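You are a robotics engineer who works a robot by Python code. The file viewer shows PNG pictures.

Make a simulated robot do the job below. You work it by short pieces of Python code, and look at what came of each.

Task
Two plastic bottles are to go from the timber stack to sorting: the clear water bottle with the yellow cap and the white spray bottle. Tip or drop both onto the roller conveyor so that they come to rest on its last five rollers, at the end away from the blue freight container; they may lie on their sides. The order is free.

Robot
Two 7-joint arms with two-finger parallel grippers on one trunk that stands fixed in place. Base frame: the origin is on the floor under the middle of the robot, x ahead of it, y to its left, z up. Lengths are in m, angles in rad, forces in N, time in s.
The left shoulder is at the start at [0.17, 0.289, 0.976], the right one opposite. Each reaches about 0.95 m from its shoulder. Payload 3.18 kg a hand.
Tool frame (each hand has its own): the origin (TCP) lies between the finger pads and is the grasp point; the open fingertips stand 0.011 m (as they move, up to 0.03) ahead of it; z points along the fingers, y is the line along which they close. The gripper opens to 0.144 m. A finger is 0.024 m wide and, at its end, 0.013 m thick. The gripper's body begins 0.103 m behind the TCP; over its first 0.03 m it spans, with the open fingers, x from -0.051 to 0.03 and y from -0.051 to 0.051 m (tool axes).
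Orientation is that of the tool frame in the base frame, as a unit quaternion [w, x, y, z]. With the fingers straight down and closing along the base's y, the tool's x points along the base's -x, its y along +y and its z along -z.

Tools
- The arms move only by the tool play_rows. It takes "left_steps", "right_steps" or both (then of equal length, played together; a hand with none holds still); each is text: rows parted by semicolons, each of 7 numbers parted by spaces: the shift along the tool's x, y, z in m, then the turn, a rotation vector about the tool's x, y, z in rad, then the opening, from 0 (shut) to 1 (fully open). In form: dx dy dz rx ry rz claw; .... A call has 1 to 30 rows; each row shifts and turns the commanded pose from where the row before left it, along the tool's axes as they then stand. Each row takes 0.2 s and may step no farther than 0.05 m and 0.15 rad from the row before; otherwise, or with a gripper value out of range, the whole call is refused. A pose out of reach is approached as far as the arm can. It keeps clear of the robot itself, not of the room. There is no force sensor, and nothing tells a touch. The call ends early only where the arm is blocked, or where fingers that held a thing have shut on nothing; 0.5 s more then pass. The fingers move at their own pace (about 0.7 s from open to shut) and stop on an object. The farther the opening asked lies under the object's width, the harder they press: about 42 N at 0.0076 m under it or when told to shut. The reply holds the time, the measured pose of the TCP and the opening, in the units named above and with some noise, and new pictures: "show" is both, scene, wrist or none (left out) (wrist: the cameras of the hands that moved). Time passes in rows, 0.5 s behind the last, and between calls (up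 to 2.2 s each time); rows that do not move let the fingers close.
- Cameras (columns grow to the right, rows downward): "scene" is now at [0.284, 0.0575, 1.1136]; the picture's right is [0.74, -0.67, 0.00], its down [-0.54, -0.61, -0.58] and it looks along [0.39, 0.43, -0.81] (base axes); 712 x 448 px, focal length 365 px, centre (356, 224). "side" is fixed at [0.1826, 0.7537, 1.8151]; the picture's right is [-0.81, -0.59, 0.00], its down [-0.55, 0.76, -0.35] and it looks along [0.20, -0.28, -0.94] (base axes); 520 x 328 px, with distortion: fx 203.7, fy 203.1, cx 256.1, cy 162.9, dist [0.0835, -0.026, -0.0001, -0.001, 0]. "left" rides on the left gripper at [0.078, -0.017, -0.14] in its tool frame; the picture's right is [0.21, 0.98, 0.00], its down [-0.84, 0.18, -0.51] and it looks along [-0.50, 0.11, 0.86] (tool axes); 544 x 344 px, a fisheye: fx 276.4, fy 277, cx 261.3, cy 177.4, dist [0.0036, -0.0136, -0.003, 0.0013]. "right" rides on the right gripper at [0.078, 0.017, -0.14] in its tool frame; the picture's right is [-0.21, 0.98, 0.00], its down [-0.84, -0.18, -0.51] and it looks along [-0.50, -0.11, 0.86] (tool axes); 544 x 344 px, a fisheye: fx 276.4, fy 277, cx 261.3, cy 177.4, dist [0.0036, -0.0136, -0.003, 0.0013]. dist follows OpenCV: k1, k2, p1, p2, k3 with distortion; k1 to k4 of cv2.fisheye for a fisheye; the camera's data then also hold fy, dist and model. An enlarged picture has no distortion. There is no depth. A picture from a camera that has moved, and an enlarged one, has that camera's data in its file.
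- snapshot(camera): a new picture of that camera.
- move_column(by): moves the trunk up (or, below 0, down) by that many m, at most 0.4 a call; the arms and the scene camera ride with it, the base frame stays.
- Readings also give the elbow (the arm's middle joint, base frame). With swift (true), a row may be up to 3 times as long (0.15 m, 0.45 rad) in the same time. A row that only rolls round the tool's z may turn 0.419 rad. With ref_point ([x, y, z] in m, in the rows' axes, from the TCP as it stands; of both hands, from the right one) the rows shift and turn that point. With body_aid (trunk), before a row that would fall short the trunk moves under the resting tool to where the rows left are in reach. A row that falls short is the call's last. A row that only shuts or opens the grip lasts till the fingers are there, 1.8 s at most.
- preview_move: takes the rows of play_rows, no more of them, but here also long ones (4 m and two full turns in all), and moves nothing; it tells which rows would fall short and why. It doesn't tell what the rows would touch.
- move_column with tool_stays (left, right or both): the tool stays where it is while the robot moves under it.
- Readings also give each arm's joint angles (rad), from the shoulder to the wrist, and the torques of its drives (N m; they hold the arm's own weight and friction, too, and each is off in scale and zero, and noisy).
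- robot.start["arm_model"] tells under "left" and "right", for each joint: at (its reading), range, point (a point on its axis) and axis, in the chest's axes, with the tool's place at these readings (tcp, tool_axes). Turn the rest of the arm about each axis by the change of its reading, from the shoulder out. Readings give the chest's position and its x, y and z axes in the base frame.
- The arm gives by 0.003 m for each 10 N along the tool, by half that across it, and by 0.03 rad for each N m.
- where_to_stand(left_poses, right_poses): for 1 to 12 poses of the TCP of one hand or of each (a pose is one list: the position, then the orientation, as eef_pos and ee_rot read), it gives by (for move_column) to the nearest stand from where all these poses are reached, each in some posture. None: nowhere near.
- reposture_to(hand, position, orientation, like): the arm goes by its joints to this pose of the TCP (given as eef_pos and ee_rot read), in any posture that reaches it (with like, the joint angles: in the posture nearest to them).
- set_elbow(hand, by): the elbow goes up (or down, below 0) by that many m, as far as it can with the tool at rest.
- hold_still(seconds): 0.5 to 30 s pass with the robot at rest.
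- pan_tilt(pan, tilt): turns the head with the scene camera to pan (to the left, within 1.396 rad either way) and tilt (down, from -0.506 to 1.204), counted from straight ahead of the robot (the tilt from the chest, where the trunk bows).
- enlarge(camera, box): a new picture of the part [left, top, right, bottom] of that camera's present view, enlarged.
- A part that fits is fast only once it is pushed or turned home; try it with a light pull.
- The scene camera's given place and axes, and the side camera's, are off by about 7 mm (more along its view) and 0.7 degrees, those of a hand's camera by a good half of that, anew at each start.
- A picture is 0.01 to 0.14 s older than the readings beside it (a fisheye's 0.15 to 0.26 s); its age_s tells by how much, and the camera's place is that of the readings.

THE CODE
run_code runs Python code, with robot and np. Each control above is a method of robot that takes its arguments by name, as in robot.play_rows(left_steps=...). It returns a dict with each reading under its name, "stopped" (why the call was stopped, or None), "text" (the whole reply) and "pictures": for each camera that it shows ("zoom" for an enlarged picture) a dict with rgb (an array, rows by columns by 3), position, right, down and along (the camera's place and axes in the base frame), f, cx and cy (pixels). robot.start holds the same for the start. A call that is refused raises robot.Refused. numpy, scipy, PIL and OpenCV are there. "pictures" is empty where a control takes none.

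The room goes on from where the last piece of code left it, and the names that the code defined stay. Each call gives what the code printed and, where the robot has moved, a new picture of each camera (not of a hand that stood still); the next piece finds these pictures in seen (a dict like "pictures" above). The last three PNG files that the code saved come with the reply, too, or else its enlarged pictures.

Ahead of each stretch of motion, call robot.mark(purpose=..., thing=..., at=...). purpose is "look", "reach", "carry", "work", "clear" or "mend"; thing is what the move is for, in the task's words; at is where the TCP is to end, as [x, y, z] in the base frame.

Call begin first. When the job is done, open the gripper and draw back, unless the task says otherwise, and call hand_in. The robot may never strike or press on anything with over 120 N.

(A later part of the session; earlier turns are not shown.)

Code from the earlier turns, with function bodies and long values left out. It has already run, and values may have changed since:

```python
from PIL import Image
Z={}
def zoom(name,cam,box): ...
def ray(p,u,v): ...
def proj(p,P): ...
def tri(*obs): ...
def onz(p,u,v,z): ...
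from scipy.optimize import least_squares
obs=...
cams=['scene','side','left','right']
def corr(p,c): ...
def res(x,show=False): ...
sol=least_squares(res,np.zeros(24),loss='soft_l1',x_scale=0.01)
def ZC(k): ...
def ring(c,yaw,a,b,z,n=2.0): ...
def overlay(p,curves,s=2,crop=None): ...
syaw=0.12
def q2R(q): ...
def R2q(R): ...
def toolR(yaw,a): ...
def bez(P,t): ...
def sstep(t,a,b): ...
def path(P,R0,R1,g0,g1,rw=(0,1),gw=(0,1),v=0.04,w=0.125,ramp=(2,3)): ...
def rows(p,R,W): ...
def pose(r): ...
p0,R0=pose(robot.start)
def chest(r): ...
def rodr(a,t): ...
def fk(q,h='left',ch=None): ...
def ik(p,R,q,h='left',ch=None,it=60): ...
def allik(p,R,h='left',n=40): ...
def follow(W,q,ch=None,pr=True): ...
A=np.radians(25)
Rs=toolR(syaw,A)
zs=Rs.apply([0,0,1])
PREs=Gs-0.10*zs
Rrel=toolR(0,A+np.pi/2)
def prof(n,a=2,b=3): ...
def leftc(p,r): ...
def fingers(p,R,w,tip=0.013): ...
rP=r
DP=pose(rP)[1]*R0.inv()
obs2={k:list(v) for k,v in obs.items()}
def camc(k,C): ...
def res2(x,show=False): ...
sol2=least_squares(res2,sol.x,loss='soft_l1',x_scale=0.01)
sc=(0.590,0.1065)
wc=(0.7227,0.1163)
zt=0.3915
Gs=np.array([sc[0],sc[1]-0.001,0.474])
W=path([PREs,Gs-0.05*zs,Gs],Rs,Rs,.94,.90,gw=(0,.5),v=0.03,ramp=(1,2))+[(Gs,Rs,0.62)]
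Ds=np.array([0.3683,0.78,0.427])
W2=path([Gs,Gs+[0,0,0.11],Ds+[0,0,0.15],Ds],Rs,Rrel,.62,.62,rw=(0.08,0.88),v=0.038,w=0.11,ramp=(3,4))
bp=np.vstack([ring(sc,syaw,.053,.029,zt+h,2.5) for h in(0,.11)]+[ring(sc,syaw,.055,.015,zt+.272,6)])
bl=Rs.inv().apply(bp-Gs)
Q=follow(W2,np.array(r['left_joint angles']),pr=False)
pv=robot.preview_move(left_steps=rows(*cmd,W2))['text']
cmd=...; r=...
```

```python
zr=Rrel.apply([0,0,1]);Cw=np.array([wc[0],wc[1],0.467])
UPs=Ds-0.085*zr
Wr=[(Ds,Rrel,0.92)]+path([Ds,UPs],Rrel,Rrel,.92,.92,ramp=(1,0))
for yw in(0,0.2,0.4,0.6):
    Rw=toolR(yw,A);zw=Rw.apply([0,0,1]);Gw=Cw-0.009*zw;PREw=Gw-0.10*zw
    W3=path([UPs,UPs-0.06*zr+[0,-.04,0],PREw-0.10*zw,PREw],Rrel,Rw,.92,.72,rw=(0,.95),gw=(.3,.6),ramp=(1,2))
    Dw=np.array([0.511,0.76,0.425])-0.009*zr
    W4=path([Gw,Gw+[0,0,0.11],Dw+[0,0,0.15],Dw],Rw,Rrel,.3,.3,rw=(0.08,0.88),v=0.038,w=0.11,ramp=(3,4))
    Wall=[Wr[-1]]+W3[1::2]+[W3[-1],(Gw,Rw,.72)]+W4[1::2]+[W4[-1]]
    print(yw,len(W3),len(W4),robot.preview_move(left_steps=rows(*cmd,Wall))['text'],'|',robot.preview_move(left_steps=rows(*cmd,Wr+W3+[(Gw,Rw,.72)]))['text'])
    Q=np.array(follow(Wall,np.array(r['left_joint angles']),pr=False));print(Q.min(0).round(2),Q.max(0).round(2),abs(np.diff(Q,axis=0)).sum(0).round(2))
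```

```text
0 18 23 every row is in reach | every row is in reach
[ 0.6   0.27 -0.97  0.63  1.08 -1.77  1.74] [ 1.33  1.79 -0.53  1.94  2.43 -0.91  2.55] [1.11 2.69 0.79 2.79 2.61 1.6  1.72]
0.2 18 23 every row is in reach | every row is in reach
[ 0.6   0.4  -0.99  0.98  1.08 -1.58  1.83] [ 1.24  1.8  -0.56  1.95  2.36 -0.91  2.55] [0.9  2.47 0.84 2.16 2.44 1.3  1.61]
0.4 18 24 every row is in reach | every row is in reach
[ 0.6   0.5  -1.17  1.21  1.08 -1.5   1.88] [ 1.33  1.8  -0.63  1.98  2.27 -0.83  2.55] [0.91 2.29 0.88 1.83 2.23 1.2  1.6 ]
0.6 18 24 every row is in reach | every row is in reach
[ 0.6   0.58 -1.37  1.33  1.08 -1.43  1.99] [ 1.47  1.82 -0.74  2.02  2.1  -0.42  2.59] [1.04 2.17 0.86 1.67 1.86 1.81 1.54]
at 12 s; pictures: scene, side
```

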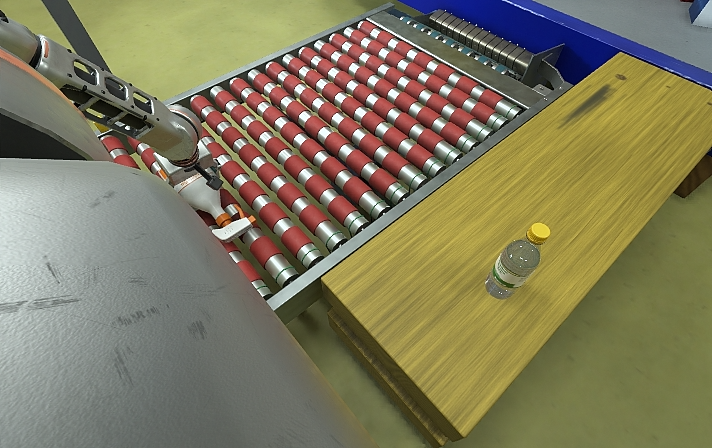

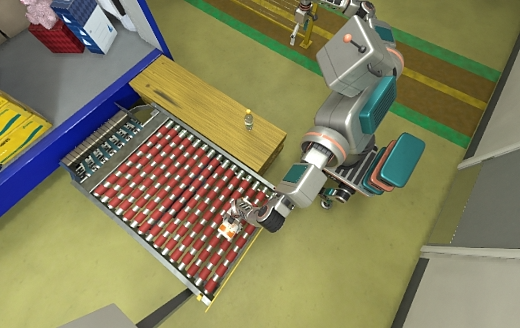

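```python
yw=0.4;Rw=toolR(yw,A);zw=Rw.apply([0,0,1]);Gw=Cw-0.009*zw;PREw=Gw-0.09*zw
Wr=[(Ds,Rrel,0.92)]+path([Ds,UPs],Rrel,Rrel,.92,.92,ramp=(1,1))
W3=path([UPs,UPs-0.06*zr+[0,-.04,0],PREw-0.10*zw,PREw],Rrel,Rw,.92,.72,rw=(0,.95),gw=(.3,.5),ramp=(1,2))
robot.mark(purpose='clear',thing='white spray bottle',at=[float(x) for x in UPs])
r=robot.play_rows(left_steps=rows(*cmd,Wr),show='none');cmd=Wr[-1][:2];print(r['stopped'],r['left_opening'],pose(r)[0]-cmd[0])
if r['stopped'] is None:
    robot.mark(purpose='reach',thing='clear water bottle with the yellow cap',at=[float(x) for x in Gw])
    r=robot.play_rows(left_steps=rows(*cmd,W3),show='none');print(r['text']);cmd=W3[-1][:2]
    print(pose(r)[0]-cmd[0],(cmd[1].inv()*pose(r)[1]).as_rotvec())
    zoom('side_d','side',[190,170,300,280]);zoom('left_w','left',[120,0,420,260])
    cur=[ring(wc,0,.033,.033,zt+h) for h in(0.01,.07,.13)]+[ring(wc,0,.015,.015,.61)]+fingers(*pose(r),r['left_opening'],.022)
    Image.fromarray(overlay(leftc(Z['left_w'],r),cur)).save('a.png');Image.fromarray(overlay(Z['side_d'],[])).save('b.png')
```

```text
None 0.1327 [ 0.0002 -0.0024  0.0003]
t: 17.9
left_eef_pos: [0.6852, 0.2017, 0.5104]
left_ee_rot: [0.296, 0.702, -0.466, 0.45]
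left_opening: 0.1046
left_joint angles: [1.0, 0.738, -0.73, 1.422, 2.243, -0.852, 1.894]
left_joint torques: [15.2, 8.3, 7.9, 7.93, 1.29, 0.16, 0.34]
left_elbow: [0.2917, 0.5202, 0.7192]
right_eef_pos: [0.705, -0.4255, 0.8203]
right_ee_rot: [0.0, 0.001, 1.0, 0.0]
right_opening: 0.1438
right_joint angles: [2.197, 0.937, -1.302, 1.477, 2.398, -2.321, 1.391]
right_joint torques: [21.77, -0.23, 15.52, 0.72, 0.23, 0.04, -0.32]
right_elbow: [0.4112, -0.5637, 0.9833]
left joints allow a turn about the tool's z of: [5.236, -1.571]
trunk travel left (down, up): [-0.068, 0.301]
chest position: [0.154, -0.0002, 0.9885]
chest axes: [[0.8077, 0.0, -0.5896], [0.0, 1.0, 0.0], [0.5896, 0.0, 0.8077]]
head pan, tilt: [0.84, 0.953]
[-0.0026  0.0028  0.0016] [0.0027 0.0031 0.003 ]
side_d 619.8 292.9 -21.7 (327, 520, 3)
left_w 373.5 251.0 369.9 (544, 544, 3)
at 18 s; pictures: scene, left, side, a.png, b.png
```

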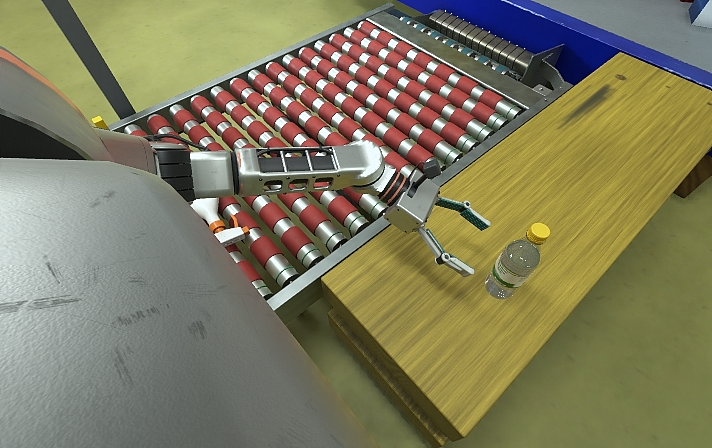

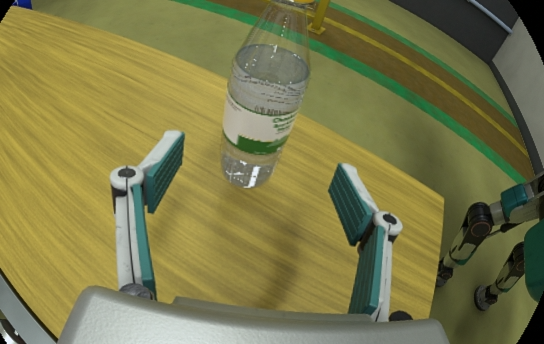

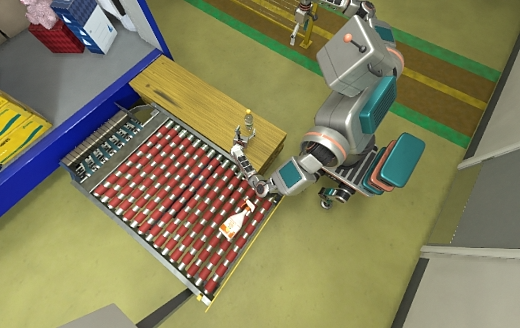

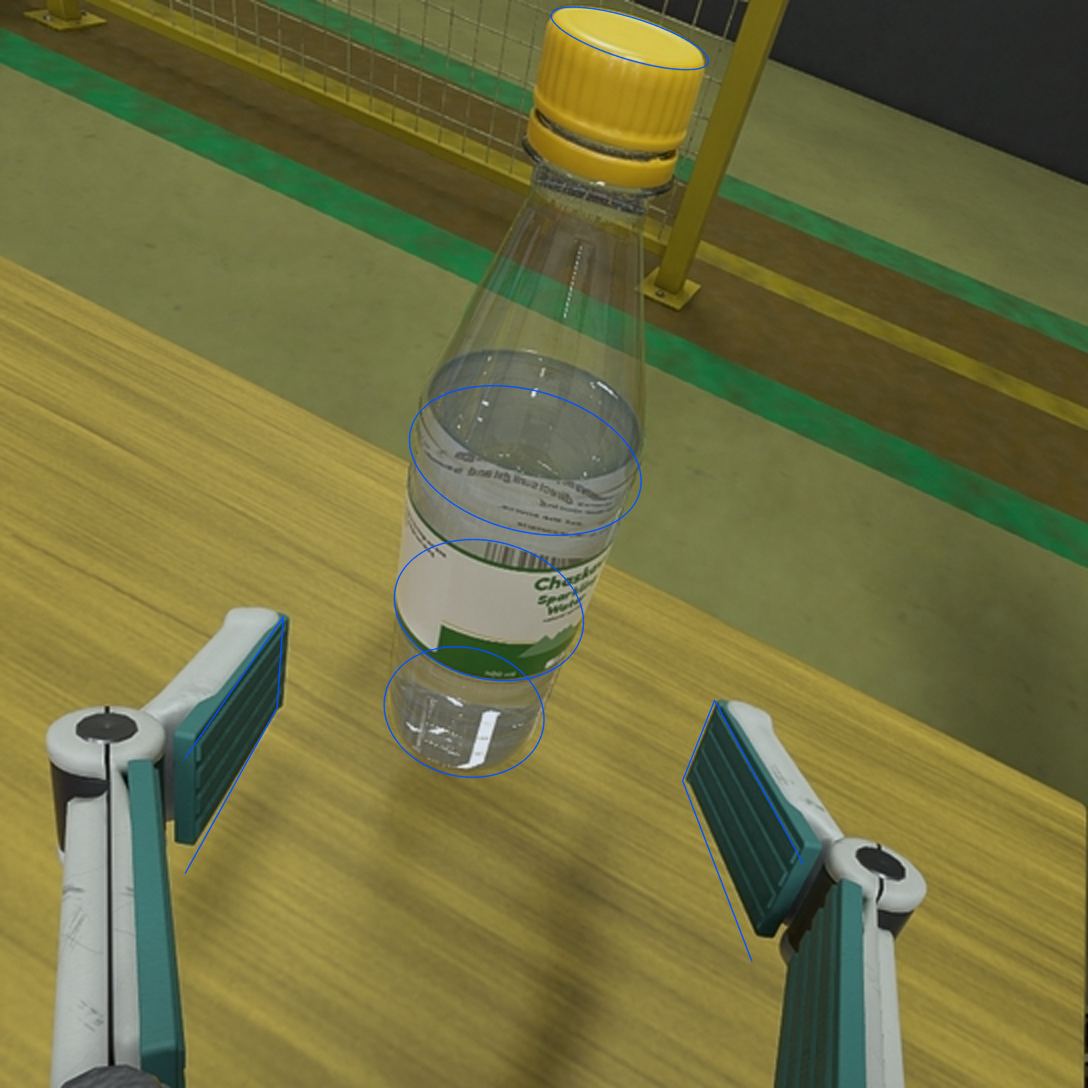

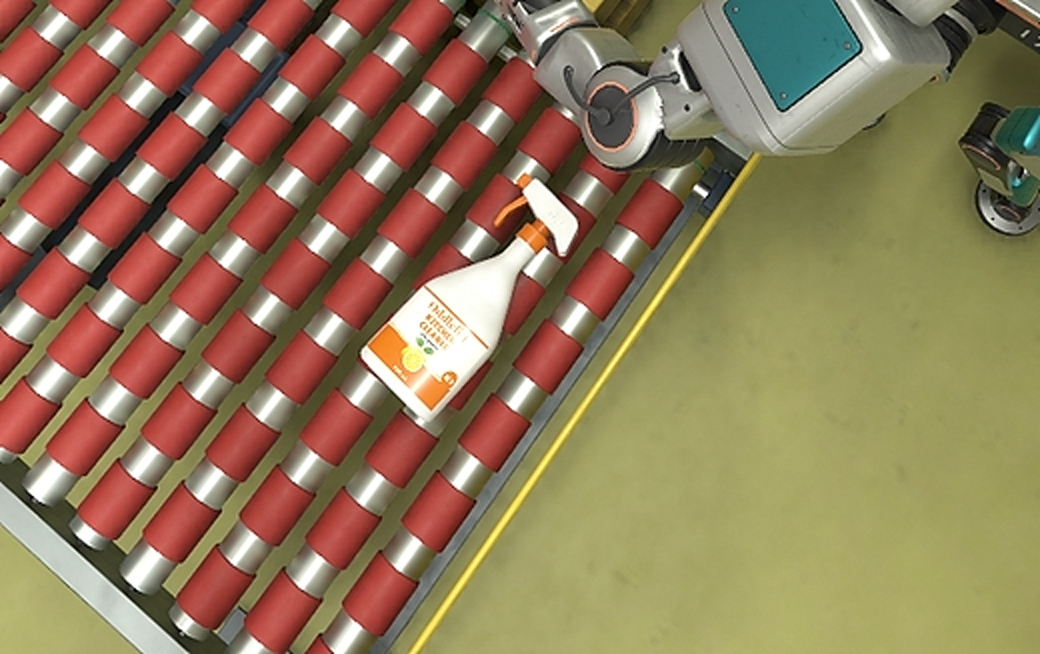

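```python
Cw=np.array([wc[0],wc[1],0.476]);Gw=Cw-0.009*zw
W=path([PREw,Gw-0.04*zw,Gw],Rw,Rw,.72,.72,v=0.03,ramp=(1,2))+[(Gw,Rw,0.40)]
robot.mark(purpose='reach',thing='clear water bottle with the yellow cap',at=[float(x) for x in Gw])
r=robot.play_rows(left_steps=rows(*cmd,W),show='none');print(r['text']);cmd=W[-1][:2]
print(pose(r)[0]-cmd[0],(cmd[1].inv()*pose(r)[1]).as_rotvec())
zoom('scene_p','scene',[400,170,590,320])
```

```text
t: 19.9
left_eef_pos: [0.7197, 0.1233, 0.4803]
left_ee_rot: [0.295, 0.702, -0.466, 0.45]
left_opening: 0.06
left_joint angles: [1.094, 0.532, -0.799, 1.246, 2.133, -0.801, 1.887]
left_joint torques: [15.87, 3.19, 5.6, 8.1, 1.18, -0.37, 0.4]
left_elbow: [0.3357, 0.4546, 0.6963]
right_eef_pos: [0.7049, -0.4255, 0.8202]
right_ee_rot: [0.0, 0.001, 1.0, 0.0]
right_opening: 0.144
right_joint angles: [2.197, 0.937, -1.302, 1.477, 2.398, -2.321, 1.391]
right_joint torques: [21.48, -0.29, 14.19, 0.75, 0.12, 0.04, -0.24]
right_elbow: [0.4112, -0.5637, 0.9833]
left joints allow a turn about the tool's z of: [5.061, -1.571]
trunk travel left (down, up): [-0.068, 0.301]
chest position: [0.1539, -0.0002, 0.9886]
chest axes: [[0.808, 0.0, -0.5891], [0.0, 1.0, 0.0], [0.5891, 0.0, 0.808]]
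head pan, tilt: [0.84, 0.953]
[ 0.0002 -0.0005  0.0005] [0.0041 0.0022 0.0039]
scene_p 1088.8 -59.1 161.3 (448, 712, 3)
at 20 s; pictures: scene, left, side, 066_zoom.png
```

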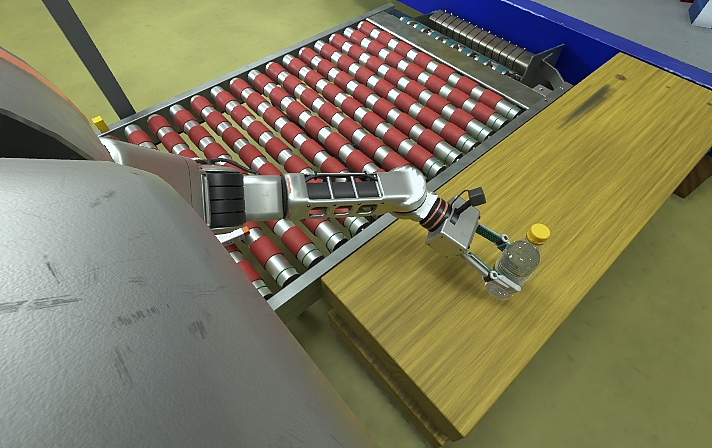

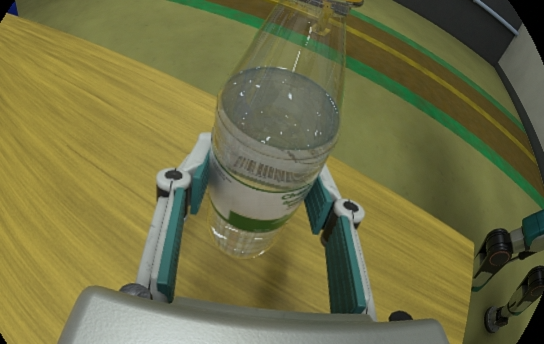

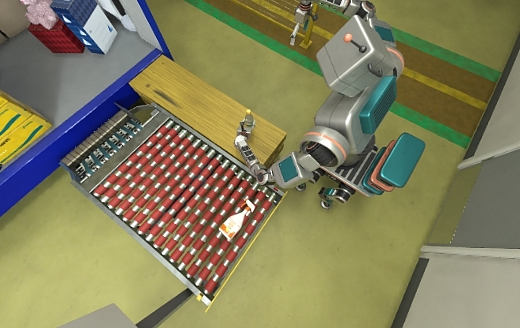

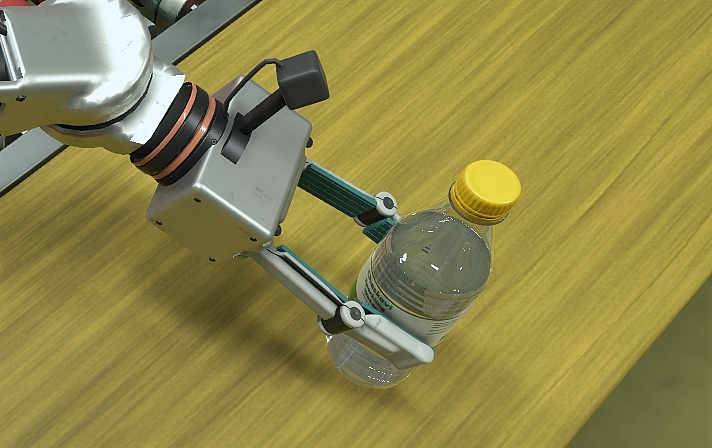

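```python
Dw=np.array([0.5100,0.76,0.4245])-0.009*zr
W4=path([Gw,Gw+[0,0,0.11],Dw+[0,0,0.15],Dw],Rw,Rrel,.37,.37,rw=(0.08,0.88),v=0.038,w=0.11,ramp=(3,4))
bl=Rw.inv().apply(np.vstack([ring(wc,0,.033,.033,zt+h) for h in(0,.14)])-Gw)
print(len(W4),[round(float((p+R.apply(bl))[:,2].min()),3) for p,R,g in W4])
pv=robot.preview_move(left_steps=rows(*cmd,W4))['text'];print(pv)
if pv.startswith('every') and len(W4)<=30:
    robot.mark(purpose='carry',thing='clear water bottle with the yellow cap',at=[float(x) for x in Dw])
    r=robot.play_rows(left_steps=rows(*cmd,W4),show='none');print(r['text']);cmd=W4[-1][:2]
    print(pose(r)[0]-cmd[0],(cmd[1].inv()*pose(r)[1]).as_rotvec())
    zoom('side_d','side',[180,165,290,275]);zoom('scene_d','scene',[140,100,340,270])
```

```text
24 [0.4, 0.415, 0.429, 0.439, 0.445, 0.45, 0.453, 0.455, 0.458, 0.46, 0.463, 0.466, 0.468, 0.47, 0.472, 0.473, 0.472, 0.468, 0.461, 0.448, 0.43, 0.413, 0.399, 0.392]
every row is in reach
t: 25.2
left_eef_pos: [0.512, 0.7556, 0.4305]
left_ee_rot: [0.154, -0.69, 0.691, 0.151]
left_opening: 0.0591
left_joint angles: [1.152, 1.276, -1.168, 1.328, 1.229, -1.169, 2.238]
left_joint torques: [11.72, 19.35, 9.1, 1.13, -0.4, -0.61, 0.38]
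left_elbow: [0.2454, 0.6266, 0.8669]
right_eef_pos: [0.7052, -0.4253, 0.8203]
right_ee_rot: [0.0, 0.001, 1.0, 0.0]
right_opening: 0.1436
right_joint angles: [2.196, 0.937, -1.302, 1.477, 2.396, -2.32, 1.389]
right_joint torques: [22.11, -0.65, 14.64, 0.97, 0.13, 0.02, -0.25]
right_elbow: [0.4092, -0.5663, 0.9847]
left joints allow a turn about the tool's z of: [5.236, -0.698]
trunk travel left (down, up): [-0.068, 0.301]
chest position: [0.154, 0.0001, 0.9889]
chest axes: [[0.8085, -0.0002, -0.5885], [0.0, 1.0, -0.0004], [0.5885, 0.0003, 0.8085]]
head pan, tilt: [0.84, 0.953]
[ 0.002  -0.0006 -0.0022] [0.0044 0.0016 0.0005]
side_d 618.5 322.7 -6.3 (327, 520, 3)
scene_d 960.7 661.7 326.8 (448, 712, 3)
at 25 s; pictures: scene, left, side, 070_zoom.png, 071_zoom.png
```

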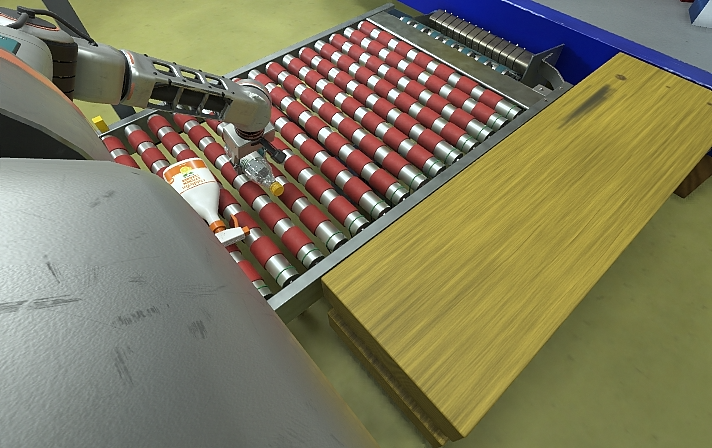

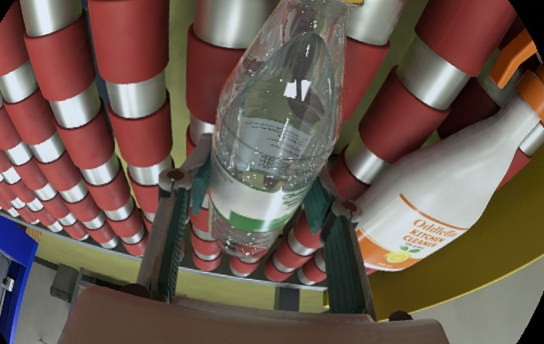

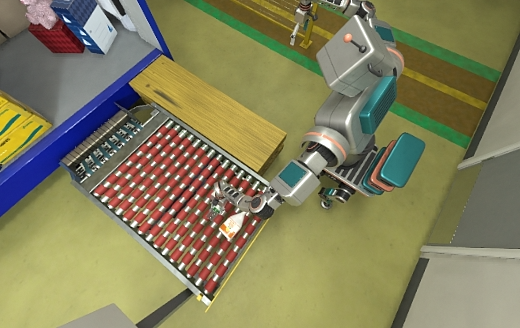

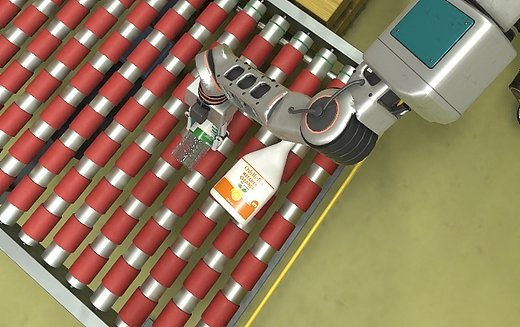

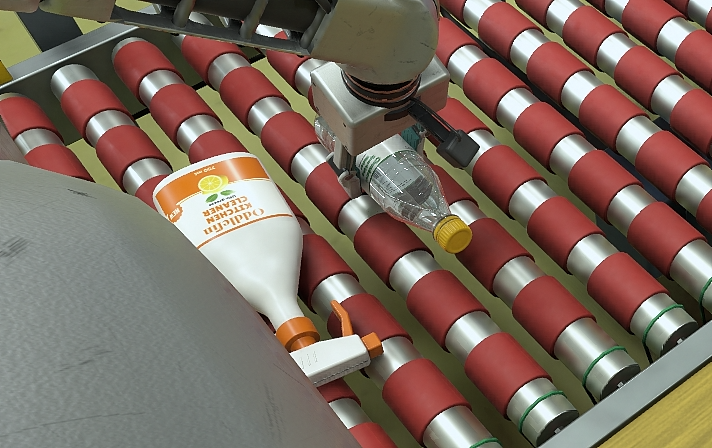

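```python
UPw=Dw-0.20*zr
W=[(Dw,Rrel,0.64)]+path([Dw,UPw],Rrel,Rrel,.64,1.0,gw=(.4,.9),ramp=(1,2))
pv=robot.preview_move(left_steps=rows(*cmd,W))['text'];print(pv)
if pv.startswith('every'):
    robot.mark(purpose='clear',thing='clear water bottle with the yellow cap',at=[float(x) for x in UPw])
    r=robot.play_rows(left_steps=rows(*cmd,W),show='scene');print(r['text']);cmd=W[-1][:2]
    zoom('side_d','side',[170,165,300,310]);zoom('scene_d','scene',[140,100,340,270])
```

```text
every row is in reach
t: 27.6
left_eef_pos: [0.5107, 0.6718, 0.6124]
left_ee_rot: [0.153, -0.69, 0.691, 0.153]
left_opening: 0.1435
left_joint angles: [1.274, 1.541, -1.014, 1.897, 1.527, -1.691, 2.56]
left_joint torques: [9.68, 14.44, 10.09, 1.79, 0.1, -0.64, 0.28]
left_elbow: [0.2044, 0.653, 0.9552]
right_eef_pos: [0.705, -0.4255, 0.8199]
right_ee_rot: [0.0, 0.001, 1.0, 0.0]
right_opening: 0.144
right_joint angles: [2.194, 0.937, -1.302, 1.477, 2.396, -2.32, 1.389]
right_joint torques: [23.02, -0.27, 15.04, 1.2, 0.16, 0.06, -0.24]
right_elbow: [0.4087, -0.5643, 0.9856]
left joints allow a turn about the tool's z of: [5.585, -0.349]
trunk travel left (down, up): [-0.068, 0.301]
chest position: [0.1538, -0.0002, 0.9889]
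chest axes: [[0.8086, 0.0, -0.5884], [0.0, 1.0, 0.0], [0.5884, 0.0, 0.8086]]
head pan, tilt: [0.84, 0.953]
side_d 474.8 307.7 -4.8 (327, 520, 3)
scene_d 960.7 661.7 326.8 (448, 712, 3)
at 28 s; pictures: scene, left, side, 075_zoom.png, 076_zoom.png
```

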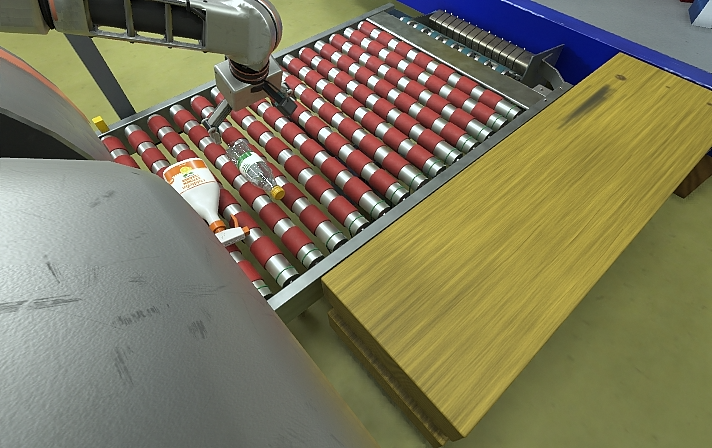

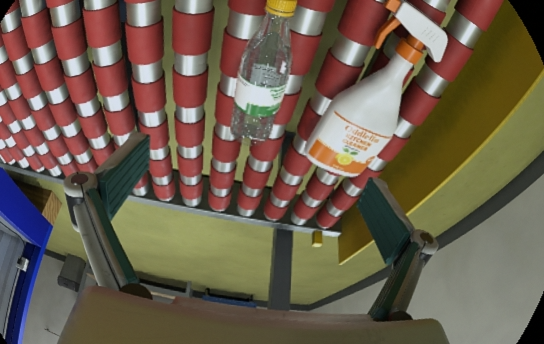

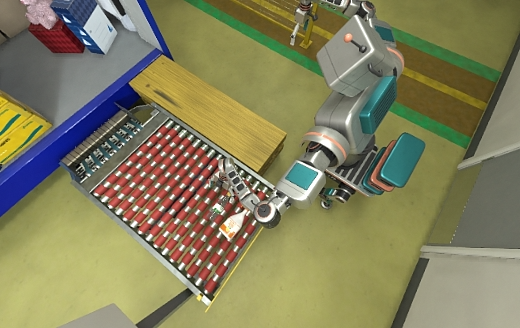

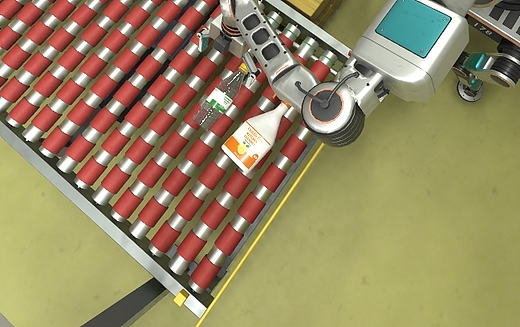

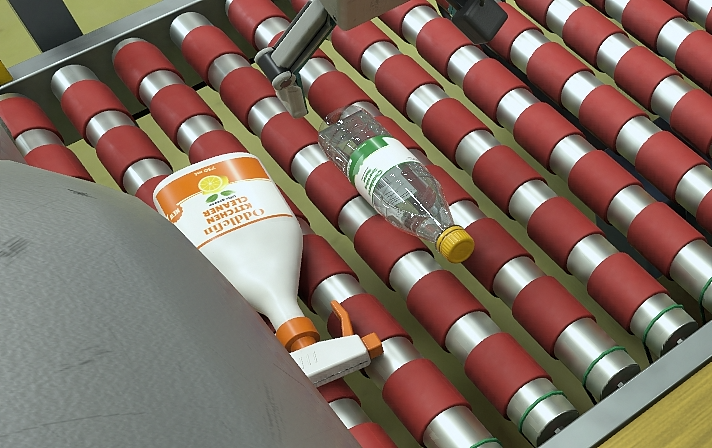

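```python
before=Z['scene_d']['rgb'].copy()
r=robot.hold_still(seconds=1.0)
zoom('scene_d','scene',[140,100,340,270]);zoom('left_d','left',[170,0,470,270])
Image.fromarray(np.vstack([before,Z['scene_d']['rgb']])).save('a.png')
Image.fromarray(overlay(Z['left_d'],[])).save('b.png')
```

```text
scene_d 960.7 661.7 326.8 (448, 712, 3)
left_d 340.7 137.4 368.9 (544, 544, 3)
at 29 s; pictures: scene, side, a.png, b.png
```

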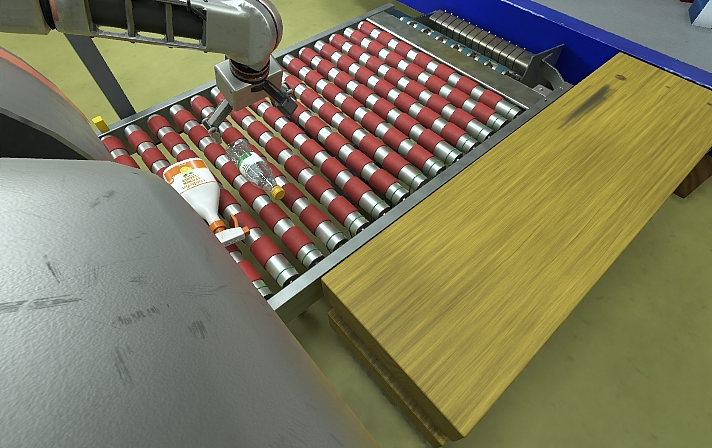

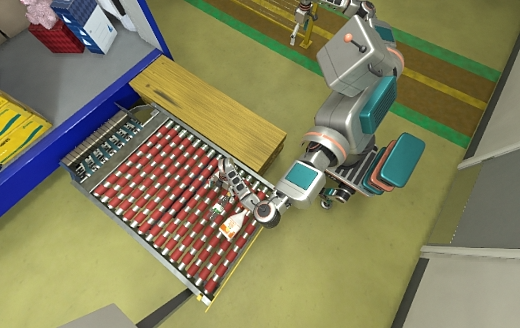

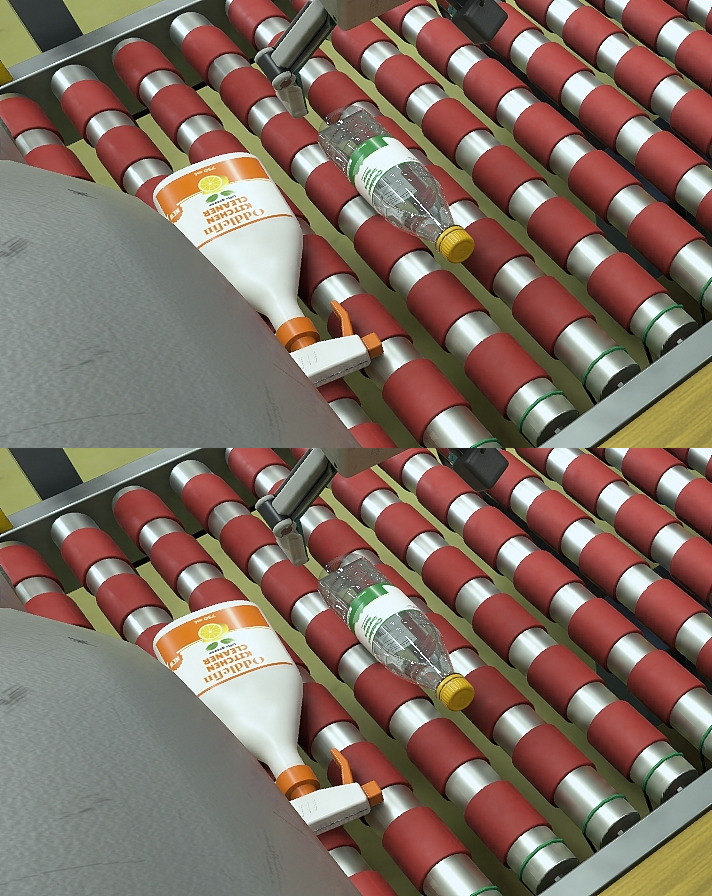

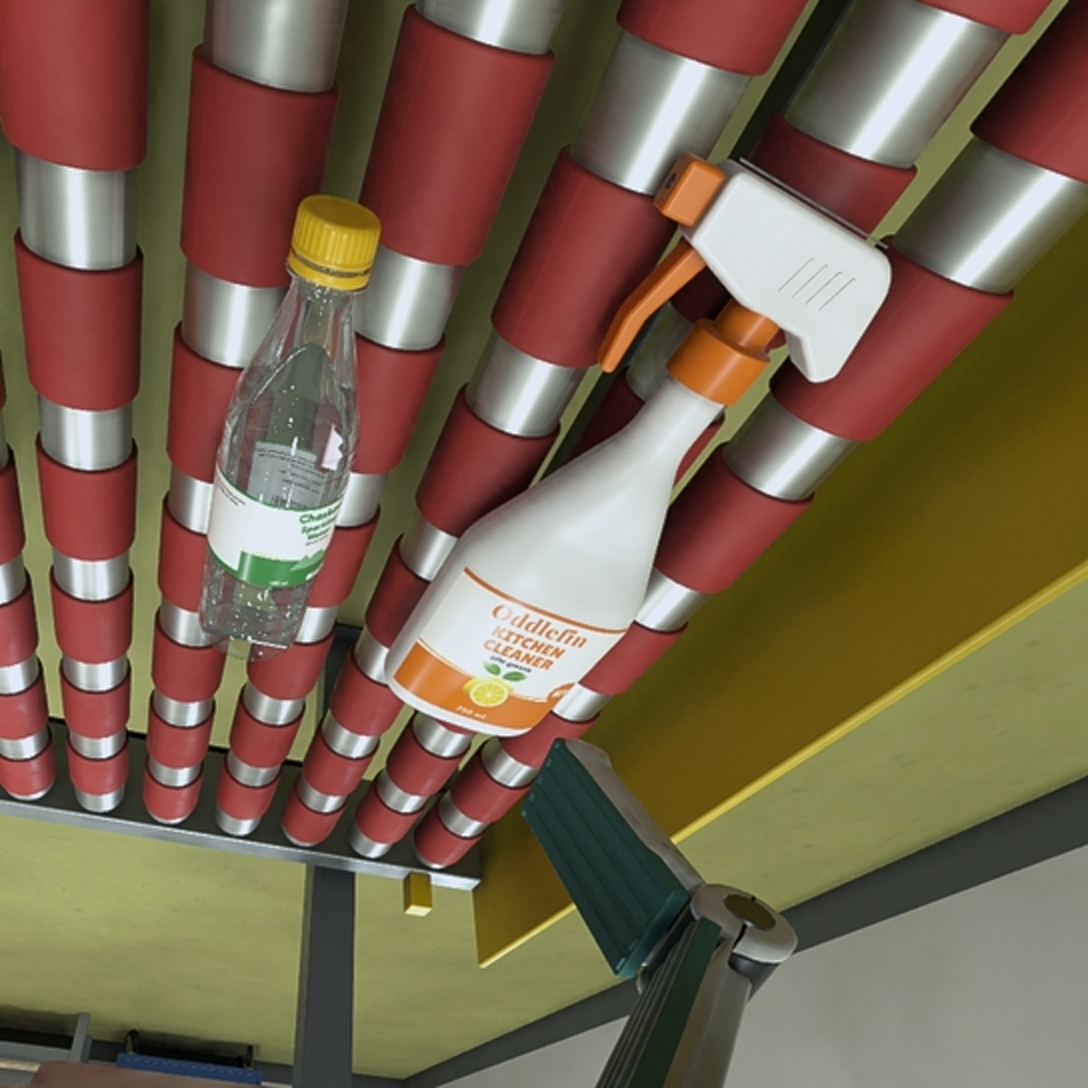

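Request:
hand_in()

```text
Handed in.
```

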